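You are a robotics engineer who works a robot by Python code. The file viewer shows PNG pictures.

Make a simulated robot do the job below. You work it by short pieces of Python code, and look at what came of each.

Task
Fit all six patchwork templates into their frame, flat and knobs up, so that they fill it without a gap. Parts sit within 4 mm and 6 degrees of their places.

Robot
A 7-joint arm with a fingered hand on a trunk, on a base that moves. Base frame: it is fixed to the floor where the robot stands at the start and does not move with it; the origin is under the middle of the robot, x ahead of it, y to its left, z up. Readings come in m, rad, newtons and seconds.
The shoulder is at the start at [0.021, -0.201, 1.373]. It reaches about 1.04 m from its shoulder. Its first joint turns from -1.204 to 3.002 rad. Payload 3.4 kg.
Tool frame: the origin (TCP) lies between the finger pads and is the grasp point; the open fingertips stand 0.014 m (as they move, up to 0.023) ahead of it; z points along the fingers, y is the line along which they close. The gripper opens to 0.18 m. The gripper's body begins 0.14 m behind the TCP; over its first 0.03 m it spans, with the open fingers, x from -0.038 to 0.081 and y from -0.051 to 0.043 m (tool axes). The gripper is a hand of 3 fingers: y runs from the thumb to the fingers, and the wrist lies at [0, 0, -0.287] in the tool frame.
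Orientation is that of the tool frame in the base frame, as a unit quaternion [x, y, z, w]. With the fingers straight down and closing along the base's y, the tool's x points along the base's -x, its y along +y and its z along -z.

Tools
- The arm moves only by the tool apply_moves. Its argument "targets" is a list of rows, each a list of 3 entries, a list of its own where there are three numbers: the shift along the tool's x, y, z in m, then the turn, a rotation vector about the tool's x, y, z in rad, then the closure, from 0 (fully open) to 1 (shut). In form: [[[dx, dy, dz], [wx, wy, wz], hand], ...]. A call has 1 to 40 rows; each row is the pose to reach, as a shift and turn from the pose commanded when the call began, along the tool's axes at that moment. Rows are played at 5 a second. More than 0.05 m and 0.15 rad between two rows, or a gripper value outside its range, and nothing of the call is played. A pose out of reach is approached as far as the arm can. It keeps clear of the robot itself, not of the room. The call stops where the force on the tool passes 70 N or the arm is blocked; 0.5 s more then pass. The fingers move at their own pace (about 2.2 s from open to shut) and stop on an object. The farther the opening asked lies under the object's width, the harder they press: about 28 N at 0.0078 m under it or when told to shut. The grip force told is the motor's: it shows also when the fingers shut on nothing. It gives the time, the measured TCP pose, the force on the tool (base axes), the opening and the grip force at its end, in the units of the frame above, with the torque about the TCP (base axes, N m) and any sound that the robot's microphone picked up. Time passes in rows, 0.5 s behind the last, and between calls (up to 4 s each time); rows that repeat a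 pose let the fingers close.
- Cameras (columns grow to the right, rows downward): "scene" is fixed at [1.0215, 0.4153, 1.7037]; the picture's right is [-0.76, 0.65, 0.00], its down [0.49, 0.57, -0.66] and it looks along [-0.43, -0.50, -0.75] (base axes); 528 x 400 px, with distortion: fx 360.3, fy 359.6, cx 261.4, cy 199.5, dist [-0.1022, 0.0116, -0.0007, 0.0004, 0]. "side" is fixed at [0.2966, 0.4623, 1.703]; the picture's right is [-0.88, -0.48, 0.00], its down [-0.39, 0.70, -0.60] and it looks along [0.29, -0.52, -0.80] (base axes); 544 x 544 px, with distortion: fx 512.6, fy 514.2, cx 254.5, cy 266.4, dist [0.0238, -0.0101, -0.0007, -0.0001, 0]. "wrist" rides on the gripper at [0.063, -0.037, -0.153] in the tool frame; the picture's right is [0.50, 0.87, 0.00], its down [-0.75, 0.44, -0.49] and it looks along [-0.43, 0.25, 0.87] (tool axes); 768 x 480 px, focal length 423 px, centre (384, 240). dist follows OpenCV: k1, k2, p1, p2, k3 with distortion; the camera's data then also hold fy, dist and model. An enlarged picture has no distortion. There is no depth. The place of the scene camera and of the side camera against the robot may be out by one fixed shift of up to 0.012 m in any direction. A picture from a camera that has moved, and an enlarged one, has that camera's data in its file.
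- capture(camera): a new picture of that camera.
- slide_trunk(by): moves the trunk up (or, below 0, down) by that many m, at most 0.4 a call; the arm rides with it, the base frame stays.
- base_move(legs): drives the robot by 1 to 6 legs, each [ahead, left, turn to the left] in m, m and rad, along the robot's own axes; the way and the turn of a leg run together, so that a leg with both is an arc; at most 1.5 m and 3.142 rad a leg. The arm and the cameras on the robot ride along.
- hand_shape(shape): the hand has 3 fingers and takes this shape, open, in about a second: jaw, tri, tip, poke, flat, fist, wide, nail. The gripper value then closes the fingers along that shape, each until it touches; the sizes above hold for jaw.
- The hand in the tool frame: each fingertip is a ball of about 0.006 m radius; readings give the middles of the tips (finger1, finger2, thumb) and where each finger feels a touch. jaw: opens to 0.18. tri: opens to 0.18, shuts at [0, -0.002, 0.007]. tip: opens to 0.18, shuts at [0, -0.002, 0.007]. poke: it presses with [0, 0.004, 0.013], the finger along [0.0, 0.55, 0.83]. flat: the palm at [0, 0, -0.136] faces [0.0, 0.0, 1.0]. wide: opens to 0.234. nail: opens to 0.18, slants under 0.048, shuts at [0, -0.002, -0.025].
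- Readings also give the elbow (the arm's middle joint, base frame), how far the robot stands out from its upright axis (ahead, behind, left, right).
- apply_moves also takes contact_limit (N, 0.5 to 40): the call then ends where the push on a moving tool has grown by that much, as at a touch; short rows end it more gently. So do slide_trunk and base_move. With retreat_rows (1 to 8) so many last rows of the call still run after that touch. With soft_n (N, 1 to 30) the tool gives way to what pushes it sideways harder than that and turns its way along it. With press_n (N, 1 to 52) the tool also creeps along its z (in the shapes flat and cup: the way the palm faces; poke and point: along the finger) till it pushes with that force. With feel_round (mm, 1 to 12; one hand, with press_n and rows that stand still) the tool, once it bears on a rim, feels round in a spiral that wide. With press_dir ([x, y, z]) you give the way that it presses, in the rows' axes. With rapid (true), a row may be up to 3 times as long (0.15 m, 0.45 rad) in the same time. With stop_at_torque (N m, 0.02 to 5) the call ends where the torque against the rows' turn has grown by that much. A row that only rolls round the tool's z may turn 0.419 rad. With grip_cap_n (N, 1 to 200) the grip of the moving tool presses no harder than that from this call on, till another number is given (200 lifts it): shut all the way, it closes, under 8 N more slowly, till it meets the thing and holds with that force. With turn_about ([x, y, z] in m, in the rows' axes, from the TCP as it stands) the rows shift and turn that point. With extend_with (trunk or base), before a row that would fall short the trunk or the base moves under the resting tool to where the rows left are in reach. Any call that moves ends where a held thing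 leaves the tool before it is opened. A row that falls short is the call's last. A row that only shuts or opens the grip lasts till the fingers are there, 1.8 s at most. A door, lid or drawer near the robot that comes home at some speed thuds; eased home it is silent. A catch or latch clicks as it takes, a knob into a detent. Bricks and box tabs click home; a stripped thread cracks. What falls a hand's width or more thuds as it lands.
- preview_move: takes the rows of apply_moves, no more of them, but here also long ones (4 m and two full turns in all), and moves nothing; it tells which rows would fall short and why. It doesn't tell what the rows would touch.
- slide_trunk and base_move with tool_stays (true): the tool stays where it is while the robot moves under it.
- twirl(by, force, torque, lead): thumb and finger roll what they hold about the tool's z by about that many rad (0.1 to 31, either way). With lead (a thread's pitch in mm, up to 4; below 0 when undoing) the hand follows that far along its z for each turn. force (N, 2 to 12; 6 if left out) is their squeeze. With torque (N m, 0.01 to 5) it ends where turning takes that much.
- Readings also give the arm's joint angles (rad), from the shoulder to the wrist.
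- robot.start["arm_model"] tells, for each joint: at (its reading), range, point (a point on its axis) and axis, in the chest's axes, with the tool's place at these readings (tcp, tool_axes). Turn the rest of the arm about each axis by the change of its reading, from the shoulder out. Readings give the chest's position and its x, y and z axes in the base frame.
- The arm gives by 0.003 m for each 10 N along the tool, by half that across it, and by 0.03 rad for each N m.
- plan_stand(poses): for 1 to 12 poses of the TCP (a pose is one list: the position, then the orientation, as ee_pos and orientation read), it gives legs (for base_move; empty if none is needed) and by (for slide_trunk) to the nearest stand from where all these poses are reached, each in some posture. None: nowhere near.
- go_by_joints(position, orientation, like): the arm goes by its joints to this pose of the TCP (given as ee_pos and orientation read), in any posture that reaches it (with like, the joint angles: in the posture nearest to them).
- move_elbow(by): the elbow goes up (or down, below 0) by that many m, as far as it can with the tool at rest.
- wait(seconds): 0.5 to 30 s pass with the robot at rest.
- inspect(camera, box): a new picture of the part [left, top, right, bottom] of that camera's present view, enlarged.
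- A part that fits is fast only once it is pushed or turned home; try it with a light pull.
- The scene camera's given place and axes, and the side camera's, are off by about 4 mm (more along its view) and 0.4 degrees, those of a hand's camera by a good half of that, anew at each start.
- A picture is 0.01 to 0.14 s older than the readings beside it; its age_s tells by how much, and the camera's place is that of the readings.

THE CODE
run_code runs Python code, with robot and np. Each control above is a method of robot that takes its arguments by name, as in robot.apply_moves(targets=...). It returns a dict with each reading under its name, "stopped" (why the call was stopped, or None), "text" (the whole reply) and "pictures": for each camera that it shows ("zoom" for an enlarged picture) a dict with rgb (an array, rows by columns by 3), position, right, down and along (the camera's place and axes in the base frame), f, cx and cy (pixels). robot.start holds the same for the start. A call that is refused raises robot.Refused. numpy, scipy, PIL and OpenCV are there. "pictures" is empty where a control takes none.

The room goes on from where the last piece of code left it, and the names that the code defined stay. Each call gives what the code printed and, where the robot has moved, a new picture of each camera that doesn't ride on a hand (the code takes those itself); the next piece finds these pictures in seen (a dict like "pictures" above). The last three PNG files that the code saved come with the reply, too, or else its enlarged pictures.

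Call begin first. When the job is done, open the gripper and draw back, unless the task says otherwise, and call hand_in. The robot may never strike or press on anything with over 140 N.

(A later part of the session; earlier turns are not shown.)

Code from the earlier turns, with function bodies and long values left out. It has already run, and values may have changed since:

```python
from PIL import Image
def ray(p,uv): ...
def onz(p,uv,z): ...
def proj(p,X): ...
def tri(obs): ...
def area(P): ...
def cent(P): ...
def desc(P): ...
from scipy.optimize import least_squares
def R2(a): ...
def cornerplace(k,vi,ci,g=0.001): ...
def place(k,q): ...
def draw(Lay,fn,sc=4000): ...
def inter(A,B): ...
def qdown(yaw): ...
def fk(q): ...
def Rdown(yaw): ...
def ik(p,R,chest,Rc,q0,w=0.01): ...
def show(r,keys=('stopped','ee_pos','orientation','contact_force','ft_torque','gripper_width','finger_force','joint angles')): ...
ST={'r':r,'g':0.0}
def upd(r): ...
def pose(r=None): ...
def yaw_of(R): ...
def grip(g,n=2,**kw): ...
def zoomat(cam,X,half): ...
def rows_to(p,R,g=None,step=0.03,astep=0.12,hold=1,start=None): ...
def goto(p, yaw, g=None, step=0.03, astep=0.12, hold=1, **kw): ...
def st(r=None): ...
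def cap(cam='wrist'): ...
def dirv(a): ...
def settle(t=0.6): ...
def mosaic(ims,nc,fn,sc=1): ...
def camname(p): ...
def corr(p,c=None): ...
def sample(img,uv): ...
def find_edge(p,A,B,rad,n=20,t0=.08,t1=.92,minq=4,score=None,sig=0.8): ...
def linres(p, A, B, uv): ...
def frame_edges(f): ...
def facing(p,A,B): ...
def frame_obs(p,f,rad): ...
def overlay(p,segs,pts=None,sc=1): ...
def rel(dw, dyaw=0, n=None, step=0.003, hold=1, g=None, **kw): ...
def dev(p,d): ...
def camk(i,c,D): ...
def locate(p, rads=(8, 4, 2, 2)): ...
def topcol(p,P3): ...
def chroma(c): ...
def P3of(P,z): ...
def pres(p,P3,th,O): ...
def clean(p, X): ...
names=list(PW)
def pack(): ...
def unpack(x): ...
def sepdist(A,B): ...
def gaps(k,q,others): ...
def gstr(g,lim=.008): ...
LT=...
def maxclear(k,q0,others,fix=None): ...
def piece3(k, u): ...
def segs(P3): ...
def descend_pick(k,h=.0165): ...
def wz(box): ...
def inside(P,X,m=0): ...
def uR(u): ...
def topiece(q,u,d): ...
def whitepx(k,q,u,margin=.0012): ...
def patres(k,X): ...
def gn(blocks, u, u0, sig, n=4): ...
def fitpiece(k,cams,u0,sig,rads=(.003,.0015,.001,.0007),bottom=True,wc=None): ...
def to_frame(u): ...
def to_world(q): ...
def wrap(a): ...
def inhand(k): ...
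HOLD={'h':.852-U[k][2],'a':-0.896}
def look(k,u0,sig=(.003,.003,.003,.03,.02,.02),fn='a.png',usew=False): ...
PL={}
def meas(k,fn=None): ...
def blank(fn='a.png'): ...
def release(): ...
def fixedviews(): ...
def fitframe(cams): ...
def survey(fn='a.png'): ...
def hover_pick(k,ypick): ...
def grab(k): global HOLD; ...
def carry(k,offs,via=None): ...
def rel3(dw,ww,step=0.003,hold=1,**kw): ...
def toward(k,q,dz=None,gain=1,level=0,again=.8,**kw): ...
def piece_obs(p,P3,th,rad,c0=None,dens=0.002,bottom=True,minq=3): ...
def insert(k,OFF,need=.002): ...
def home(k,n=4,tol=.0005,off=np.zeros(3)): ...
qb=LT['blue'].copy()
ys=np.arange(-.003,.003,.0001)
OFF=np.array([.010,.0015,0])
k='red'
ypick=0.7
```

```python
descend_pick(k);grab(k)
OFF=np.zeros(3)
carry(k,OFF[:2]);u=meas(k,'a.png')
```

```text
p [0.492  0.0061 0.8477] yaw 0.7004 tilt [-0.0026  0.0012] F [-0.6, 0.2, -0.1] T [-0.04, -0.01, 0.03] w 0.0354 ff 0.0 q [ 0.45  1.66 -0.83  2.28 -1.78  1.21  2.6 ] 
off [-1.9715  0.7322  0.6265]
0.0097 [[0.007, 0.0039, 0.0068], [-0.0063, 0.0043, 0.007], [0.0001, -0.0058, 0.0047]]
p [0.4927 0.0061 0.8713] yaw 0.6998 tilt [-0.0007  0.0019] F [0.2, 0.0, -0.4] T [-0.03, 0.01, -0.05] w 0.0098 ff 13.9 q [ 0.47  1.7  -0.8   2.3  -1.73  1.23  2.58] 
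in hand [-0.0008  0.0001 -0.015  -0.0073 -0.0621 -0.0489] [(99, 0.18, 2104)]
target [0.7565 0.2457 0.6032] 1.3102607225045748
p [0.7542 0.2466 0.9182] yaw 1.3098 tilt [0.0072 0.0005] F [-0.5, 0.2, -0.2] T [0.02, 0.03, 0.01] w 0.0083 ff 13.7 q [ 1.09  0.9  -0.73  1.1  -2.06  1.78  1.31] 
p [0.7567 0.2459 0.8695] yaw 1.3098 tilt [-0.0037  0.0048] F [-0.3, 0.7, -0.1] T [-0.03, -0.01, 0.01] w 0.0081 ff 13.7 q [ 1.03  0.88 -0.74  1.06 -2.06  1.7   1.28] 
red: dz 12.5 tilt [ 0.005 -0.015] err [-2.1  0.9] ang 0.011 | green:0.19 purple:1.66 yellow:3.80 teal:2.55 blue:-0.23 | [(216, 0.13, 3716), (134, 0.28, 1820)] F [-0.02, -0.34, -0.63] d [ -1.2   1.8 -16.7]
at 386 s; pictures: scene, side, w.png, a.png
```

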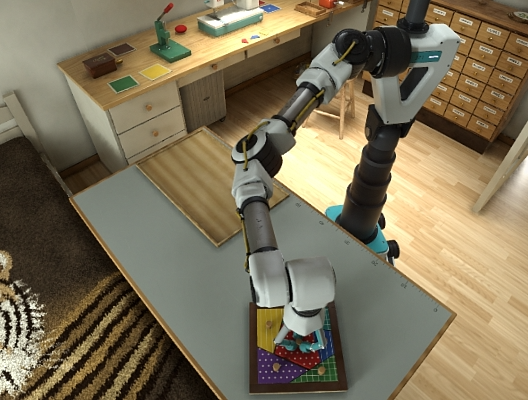

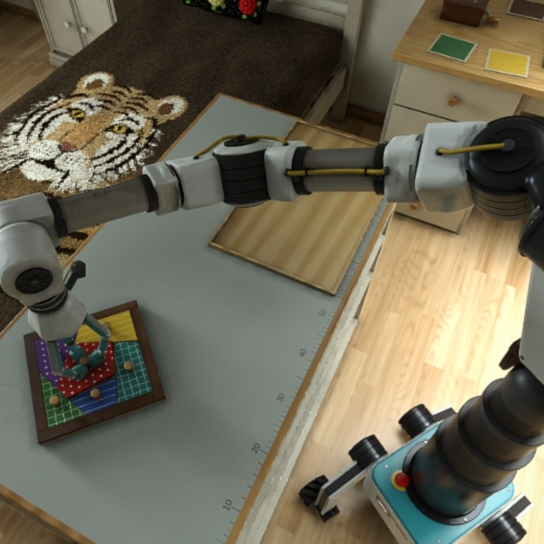

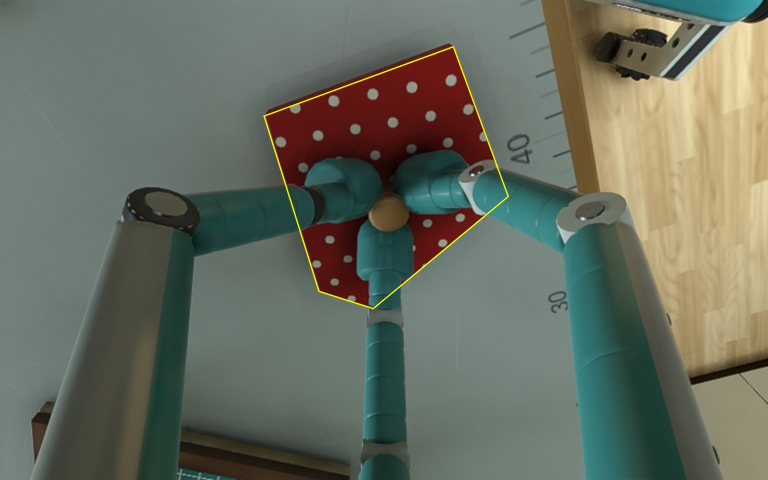

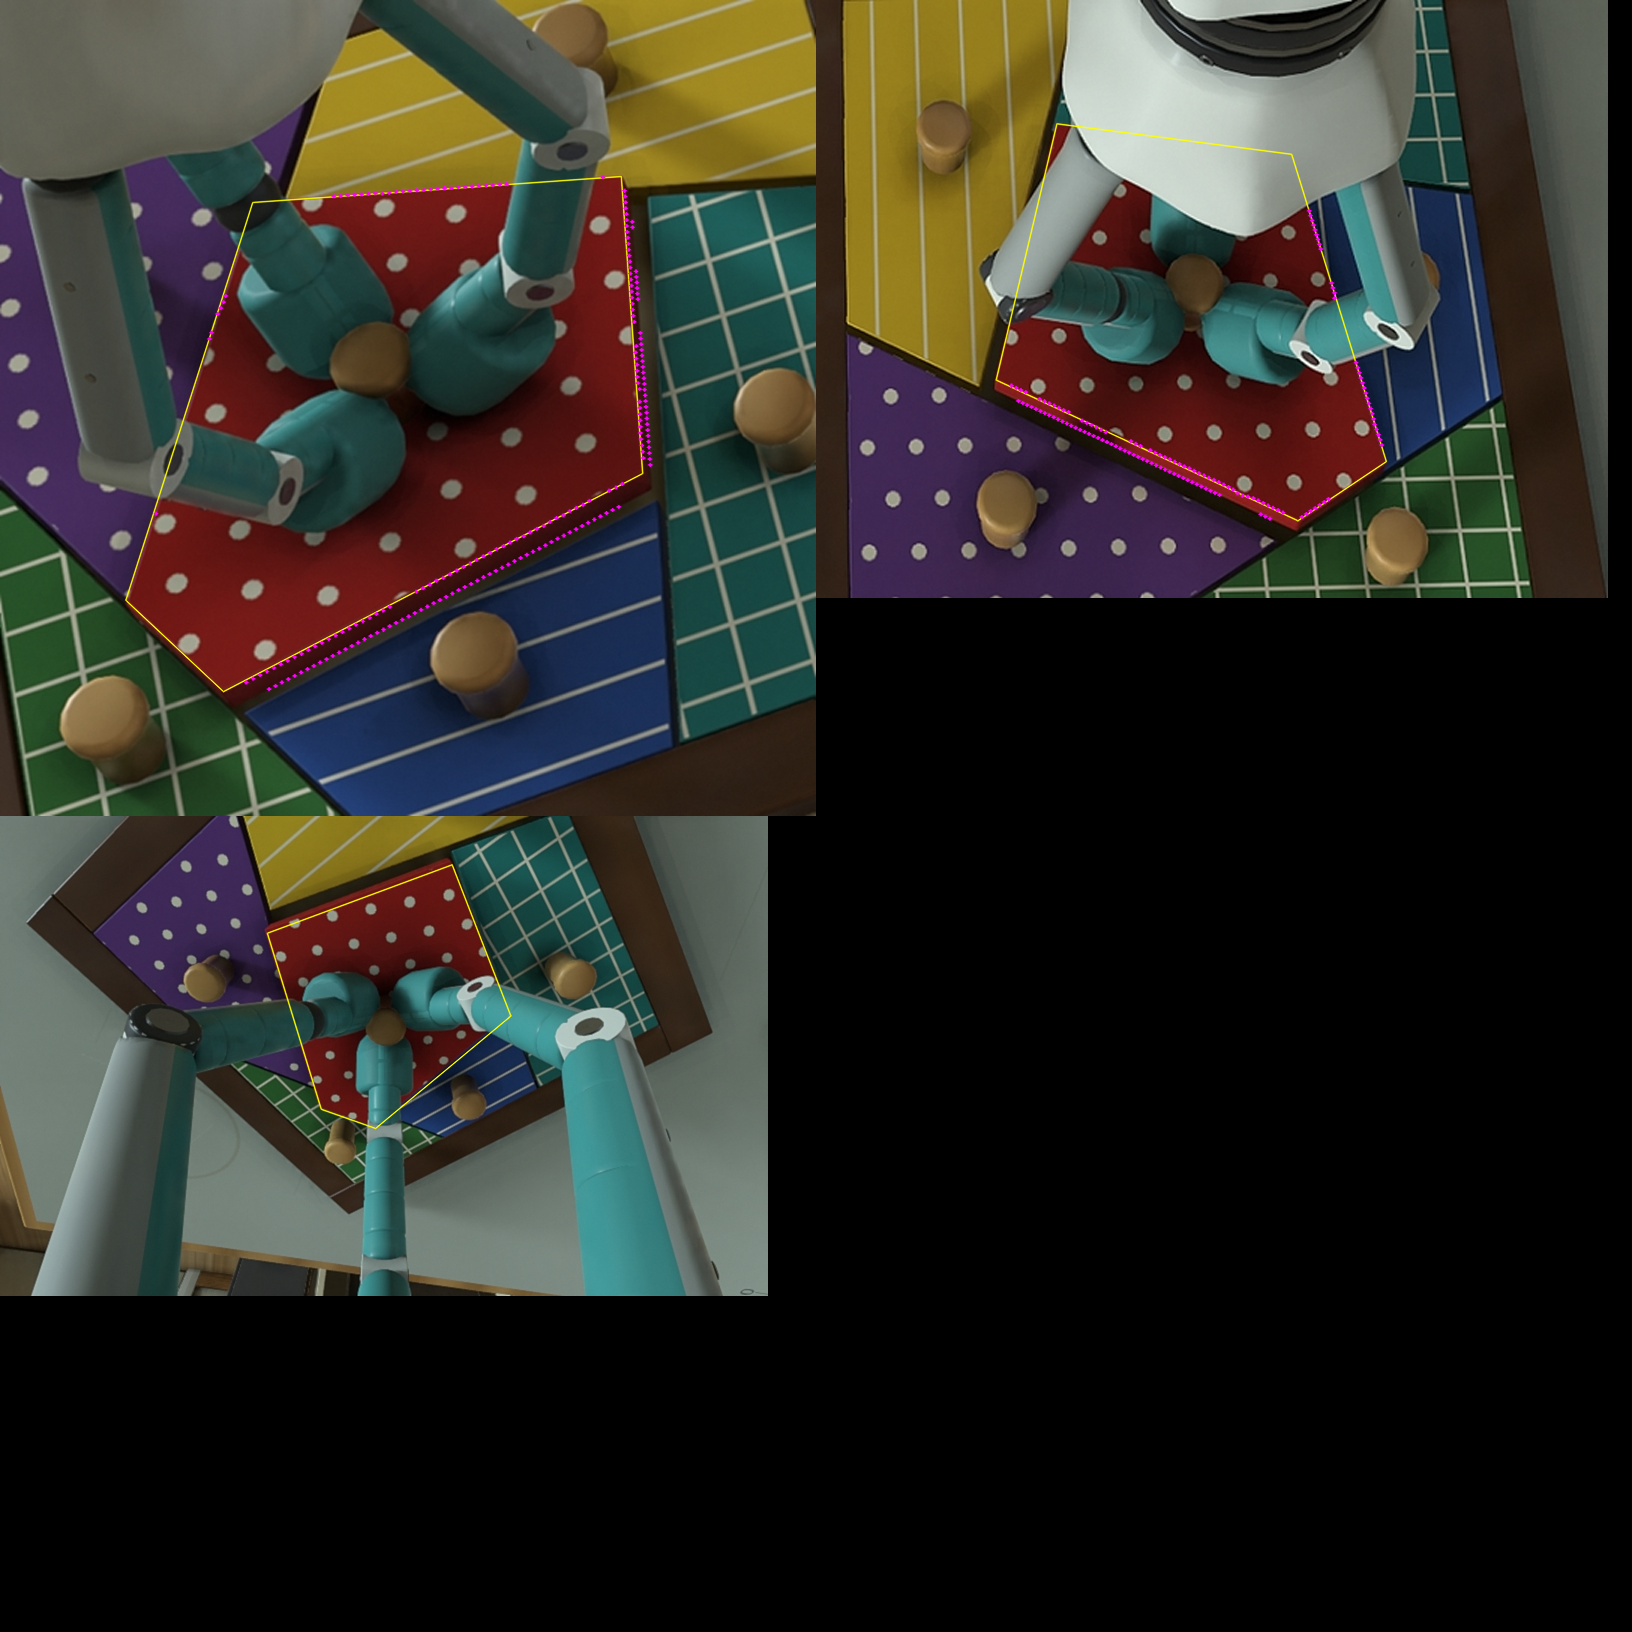

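```python
ok=False
for i in range(5):
    toward(k,LT[k],.0105,gain=1 if i==0 else .7);u=meas(k)
    if min(gaps(k,to_frame(u),PL).values())>.0011: ok=True;break
if ok:
    toward(k,LT[k],.001,gain=.5,step=.001,contact_limit=2.5);u=meas(k,'a.png')
```

```text
red: dz 10.0 tilt [ 0.011 -0.022] err [ 1.1 -0. ] ang 0.012 | green:2.48 purple:1.03 yellow:0.51 teal:2.13 blue:2.61 | [(192, 0.11, 3684), (146, 0.31, 1822)] F [0.17, -0.31, -0.47] d [ -1.    1.1 -16.2]
red: dz 10.1 tilt [ 0.011 -0.022] err [ 0.9 -0.3] ang 0.004 | green:2.76 purple:1.72 yellow:0.87 teal:2.00 blue:2.83 | [(192, 0.12, 3679), (142, 0.25, 1904)] F [-0.12, -0.18, -0.26] d [ -1.    1.  -16.3]
red: dz 10.3 tilt [ 0.036 -0.027] err [-0.1 -0.2] ang 0.089 | green:1.76 purple:-1.30 yellow:-1.45 teal:-0.09 blue:-2.26 | [(165, 0.15, 3695), (140, 0.38, 1646)] F [-0.09, -0.45, -0.55] d [ -1.4  -1.1 -16.1]
red: dz 10.6 tilt [ 0.012 -0.023] err [-0.4  0.3] ang -0.090 | green:-0.23 purple:-2.02 yellow:-0.32 teal:-0.90 blue:-1.27 | [(210, 0.15, 3504), (121, 0.29, 1821)] F [-0.02, 0.03, -0.43] d [ -0.8   0.5 -16.7]
red: dz 11.0 tilt [ 0.005 -0.031] err [-0.3  0.7] ang 0.028 | green:1.13 purple:0.35 yellow:1.33 teal:2.20 blue:0.64 | [(201, 0.09, 3782), (140, 0.37, 1732)] F [-0.21, -0.11, -0.58] d [ -1.    0.1 -16.6]
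at 393 s; pictures: scene, side, 517_zoom.png, 520_zoom.png, 521_zoom.png
```

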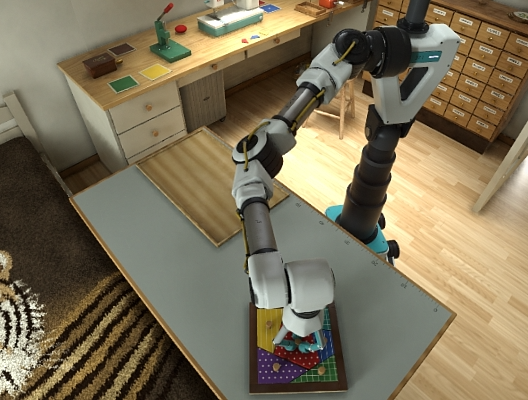

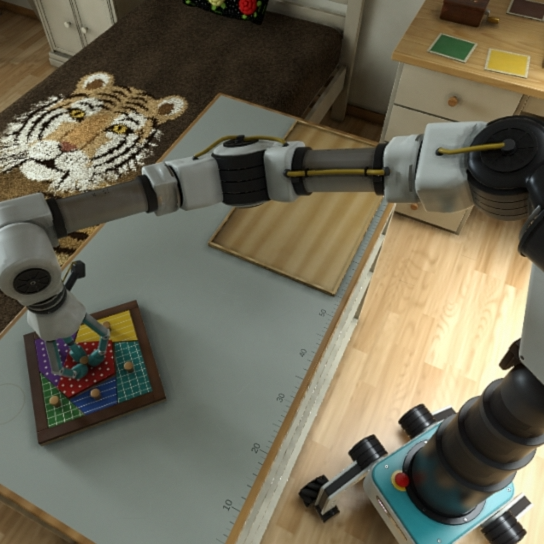

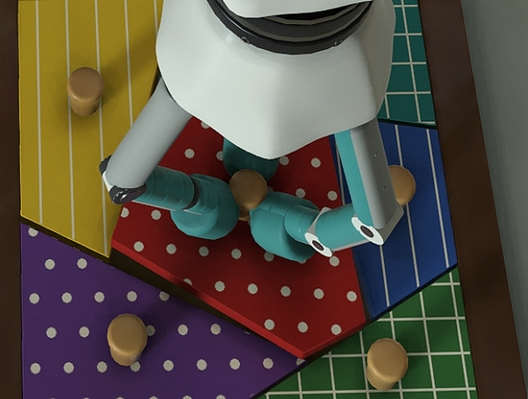

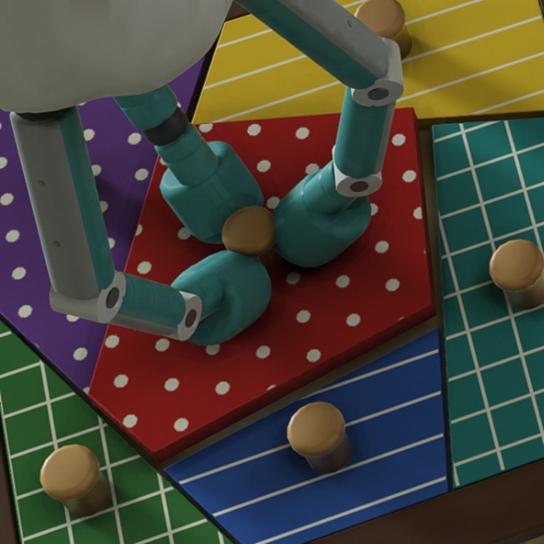

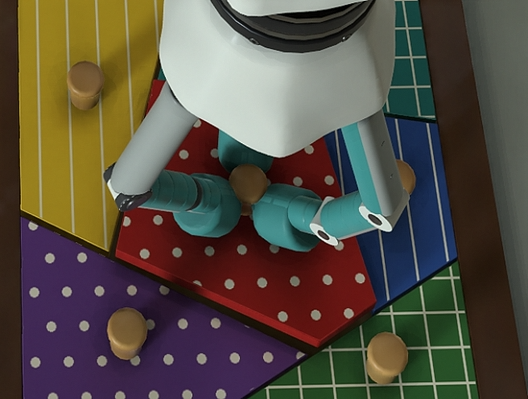

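```python
for i in range(3):
    settle(.8);u=meas(k);print('   hand yaw %.4f'%yaw_of(pose()[1]),'in-hand angle %.4f'%HOLD['a'],ST['r']['gripper_width'],ST['r']['finger_force'],ST['r'].get('touch'))
blank()
```

```text
red: dz 10.9 tilt [ 0.006 -0.036] err [-0.2  0.6] ang 0.043 | green:1.16 purple:-0.22 yellow:0.64 teal:1.79 blue:0.02 | [(193, 0.08, 3750), (140, 0.38, 1692)] F [0.11, 0.13, -0.33] d [ -0.9   0.1 -16.5]
   hand yaw 1.2942 in-hand angle -0.6484 0.0083 14.1 [[0.0065, 0.0025, 0.0071], [-0.0048, 0.0038, 0.0063], [0.0009, -0.0059, 0.0059]]
red: dz 10.9 tilt [ 0.003 -0.037] err [-0.1  0.7] ang 0.038 | green:1.17 purple:-0.11 yellow:0.77 teal:1.96 blue:0.30 | [(196, 0.09, 3826), (132, 0.33, 1758)] F [0.28, -0.11, -0.08] d [ -0.9   0.1 -16.7]
   hand yaw 1.2942 in-hand angle -0.6529 0.0082 13.9 [[0.0061, 0.0033, 0.0068], [-0.0052, 0.0037, 0.0065], [0.0002, -0.0066, 0.0066]]
red: dz 10.9 tilt [ 0.004 -0.038] err [-0.2  0.7] ang 0.030 | green:1.08 purple:0.22 yellow:1.26 teal:2.22 blue:0.60 | [(204, 0.11, 3832), (129, 0.38, 1726)] F [-0.11, -0.14, -0.46] d [ -0.9   0.2 -16.6]
   hand yaw 1.2942 in-hand angle -0.6614 0.0082 14.6 [[0.0056, 0.0035, 0.007], [-0.0051, 0.0046, 0.0059], [0.0, -0.0057, 0.0056]]
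at 396 s; pictures: scene, side, a.png
```

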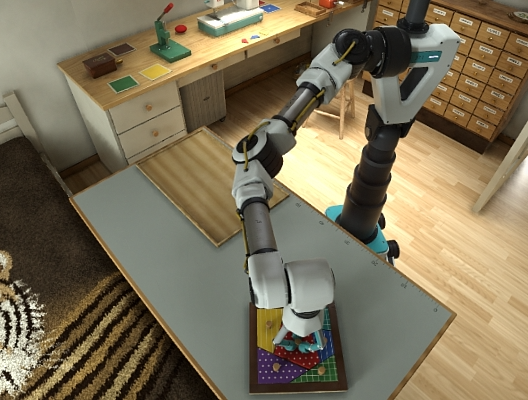

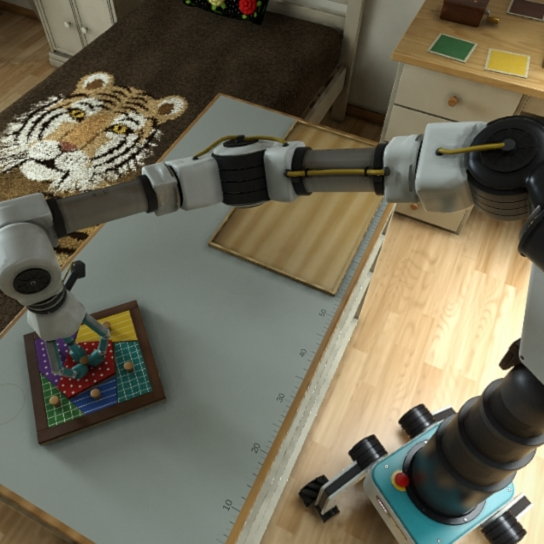

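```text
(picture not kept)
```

```python
ok=False
for i in range(5):
    toward(k,LT[k],.0105,gain=.7,level=.7 if np.linalg.norm(HOLD['u'][4:])>.02 else 0);u=meas(k)
    if min(gaps(k,to_frame(u),PL).values())>.0009: ok=True;break
if ok:
    toward(k,LT[k],.001,gain=.4,again=.5,step=.0012,contact_limit=2.5);u=meas(k,'a.png')
else: blank()
```

```text
red: dz 11.3 tilt [ 0.006 -0.015] err [0.4 0.3] ang 0.005 | green:1.95 purple:1.31 yellow:1.47 teal:2.50 blue:2.37 | [(200, 0.14, 3789), (128, 0.23, 1725)] F [0.11, -0.07, -0.45] d [ -1.7   0.  -17. ]
red: dz 0.2 tilt [-0.  0.] err [-0.2 -0.8] ang 0.001 | green:2.59 purple:2.75 yellow:1.96 teal:1.47 blue:1.81 | [(141, 0.39, 3686), (71, 0.14, 1585)] F [0.1, -0.09, 0.42] d [ -1.9  -0.7 -15.7]
at 400 s; pictures: scene, side, a.png
```

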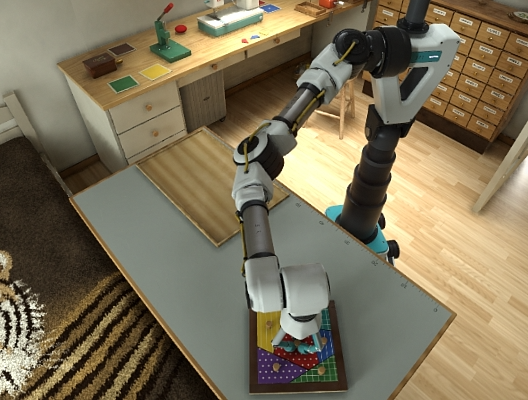

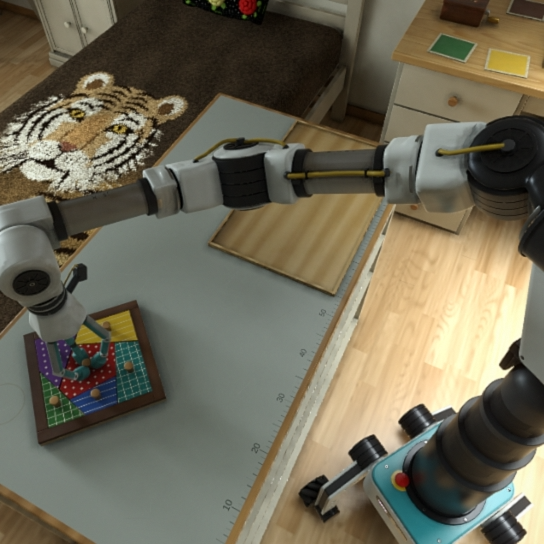

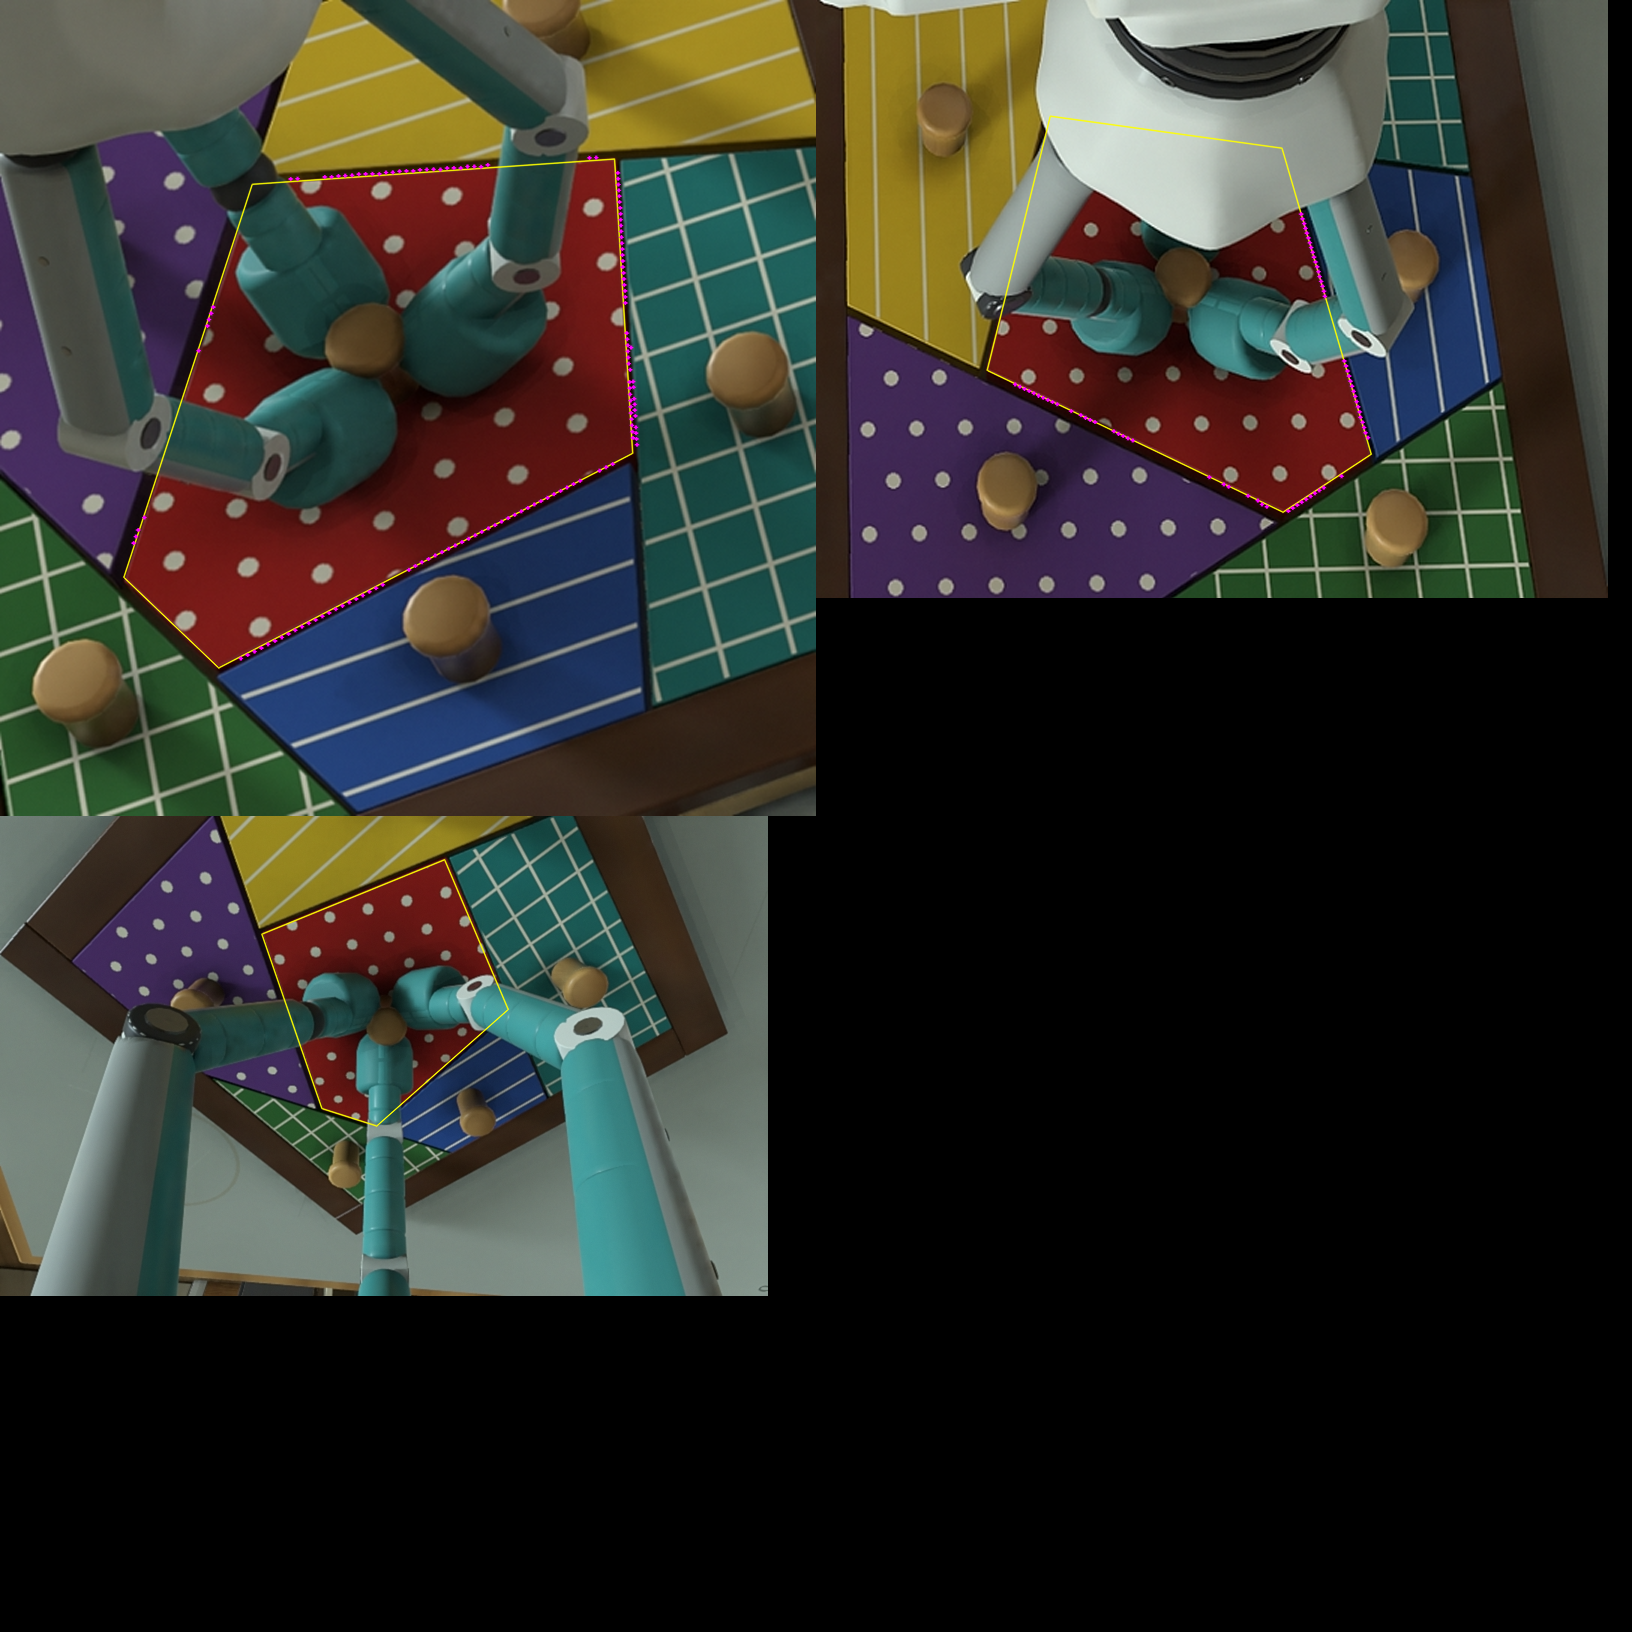

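```python
release();PL[k]=to_frame(HOLD['u'])
goto([0.62,-0.12,1.02],1.0,g=0.8);grip(0.0,3);settle(1.5);st()
survey()
# evenly spaced layout: same seam everywhere
pairs=[('green','purple'),('purple','yellow'),('yellow','teal'),('teal','blue'),('blue','green')]+[('red',o) for o in('green','purple','yellow','teal','blue')]
walls={'green':'WN','purple':'EN','yellow':'ES','teal':'WS','blue':'W'}
def f(v):
    Lq={n:LT[n]+np.r_[v[2*i:2*i+2],0] for i,n in enumerate(names)};G={n:gaps(n,Lq[n],Lq) for n in names}
    return np.array([G[a][b]-v[12] for a,b in pairs]+[G[a][w]-v[13] for a in walls for w in walls[a]])*1000
s=least_squares(f,np.r_[np.zeros(12),.001,.001],x_scale=.001);print('seam, wall gap',s.x[12:]*1000,'rms',s.fun.std())
for i,n in enumerate(names):
    e=PL[n]-LT[n]-np.r_[s.x[2*i:2*i+2],0];print(n,'off %.1f mm, %.2f deg'%(np.linalg.norm(e[:2])*1000,np.degrees(wrap(e[2]))))
```

```text
p [0.758  0.245  0.8564] yaw 1.2699 tilt [-0.0324  0.0035] F [0.7, -0.8, 0.4] T [0.0, -0.02, 0.0] w 0.0321 ff 0.0 q [ 1.02  0.87 -0.74  1.01 -2.05  1.68  1.29] 
p [ 0.6187 -0.1156  1.0189] yaw 0.9961 tilt [-0.0006 -0.0072] F [-0.9, 0.2, 0.5] T [0.03, 0.02, -0.04] w 0.18 ff 0.1 q [ 0.82  2.2  -1.03  2.06 -1.25  1.27  1.53] 
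frame moved [0.   0.   0.01] 0.18
green: dz 0.2 tilt [0.002 0.002] err [-0.  -0.3] ang 0.002 | W:0.22 N:0.66 purple:1.67 blue:0.87 red:2.61 [(107, 0.14, 4458), (109, 0.27, 2517)]
purple: dz -0.0 tilt [ 0.001 -0.   ] err [-0.  -0.3] ang -0.000 | E:0.32 N:0.62 green:1.67 yellow:1.90 red:2.77 [(162, 0.09, 3609), (123, 0.27, 2408)]
yellow: dz 0.3 tilt [0.001 0.002] err [0.4 0.2] ang -0.001 | E:0.14 S:0.72 purple:1.90 teal:2.34 red:1.93 [(159, 0.16, 5350), (131, 0.07, 3116)]
teal: dz 0.4 tilt [ 0.002 -0.001] err [-0.4 -0.4] ang -0.002 | W:0.17 S:0.15 yellow:2.34 blue:2.16 red:1.45 [(59, 0.26, 9123), (42, 0.45, 4523)]
blue: dz 0.3 tilt [-0.002 -0.002] err [-0.   0.3] ang 0.001 | W:0.26 green:0.87 teal:2.16 red:1.84 [(105, 0.2, 3235), (102, 0.15, 1574)]
red: dz 0.2 tilt [ 0.001 -0.001] err [-0.2 -0.8] ang 0.001 | green:2.61 purple:2.77 yellow:1.93 teal:1.45 blue:1.84 [(150, 0.16, 5911), (176, 0.08, 3286)]
seam, wall gap [1.1346 1.065 ] rms 0.0841433271458607
red off 0.8 mm, 0.03 deg
purple off 0.9 mm, -0.01 deg
blue off 1.0 mm, 0.05 deg
green off 0.8 mm, 0.11 deg
teal off 1.2 mm, -0.10 deg
yellow off 0.9 mm, -0.07 deg
at 414 s; pictures: scene, side, a.png
```

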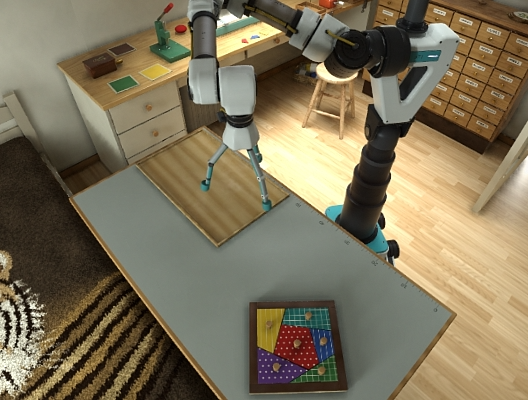

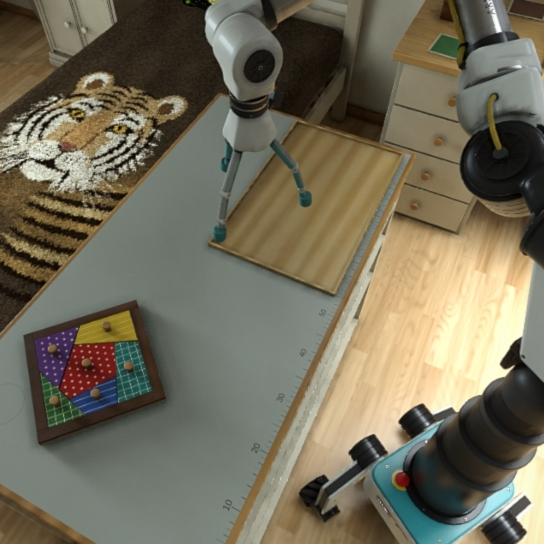

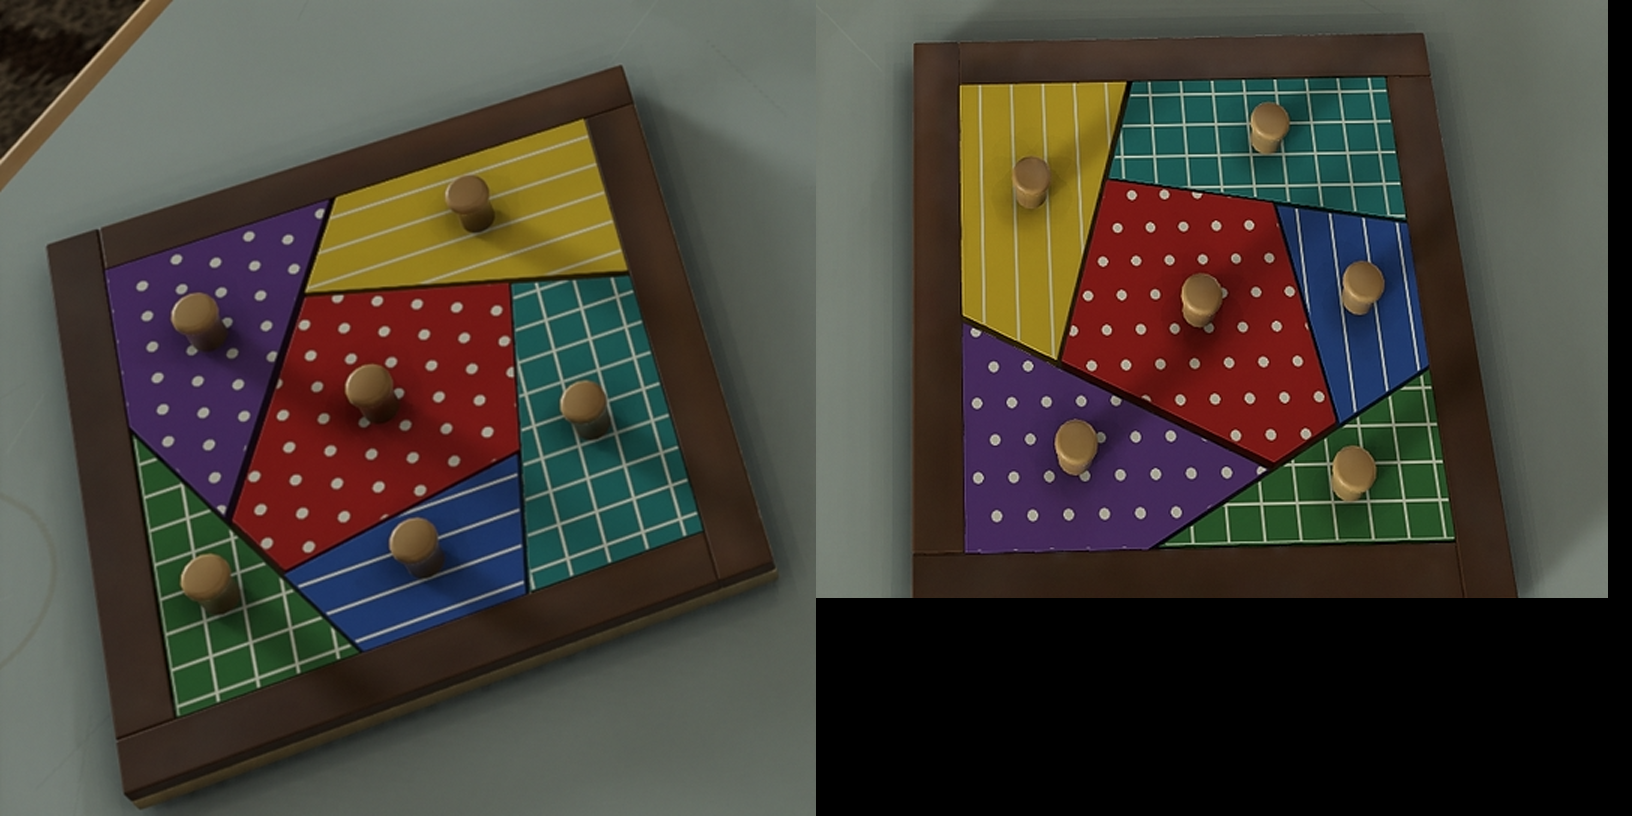

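Request:
hand_in()

```text
Handed in.
```

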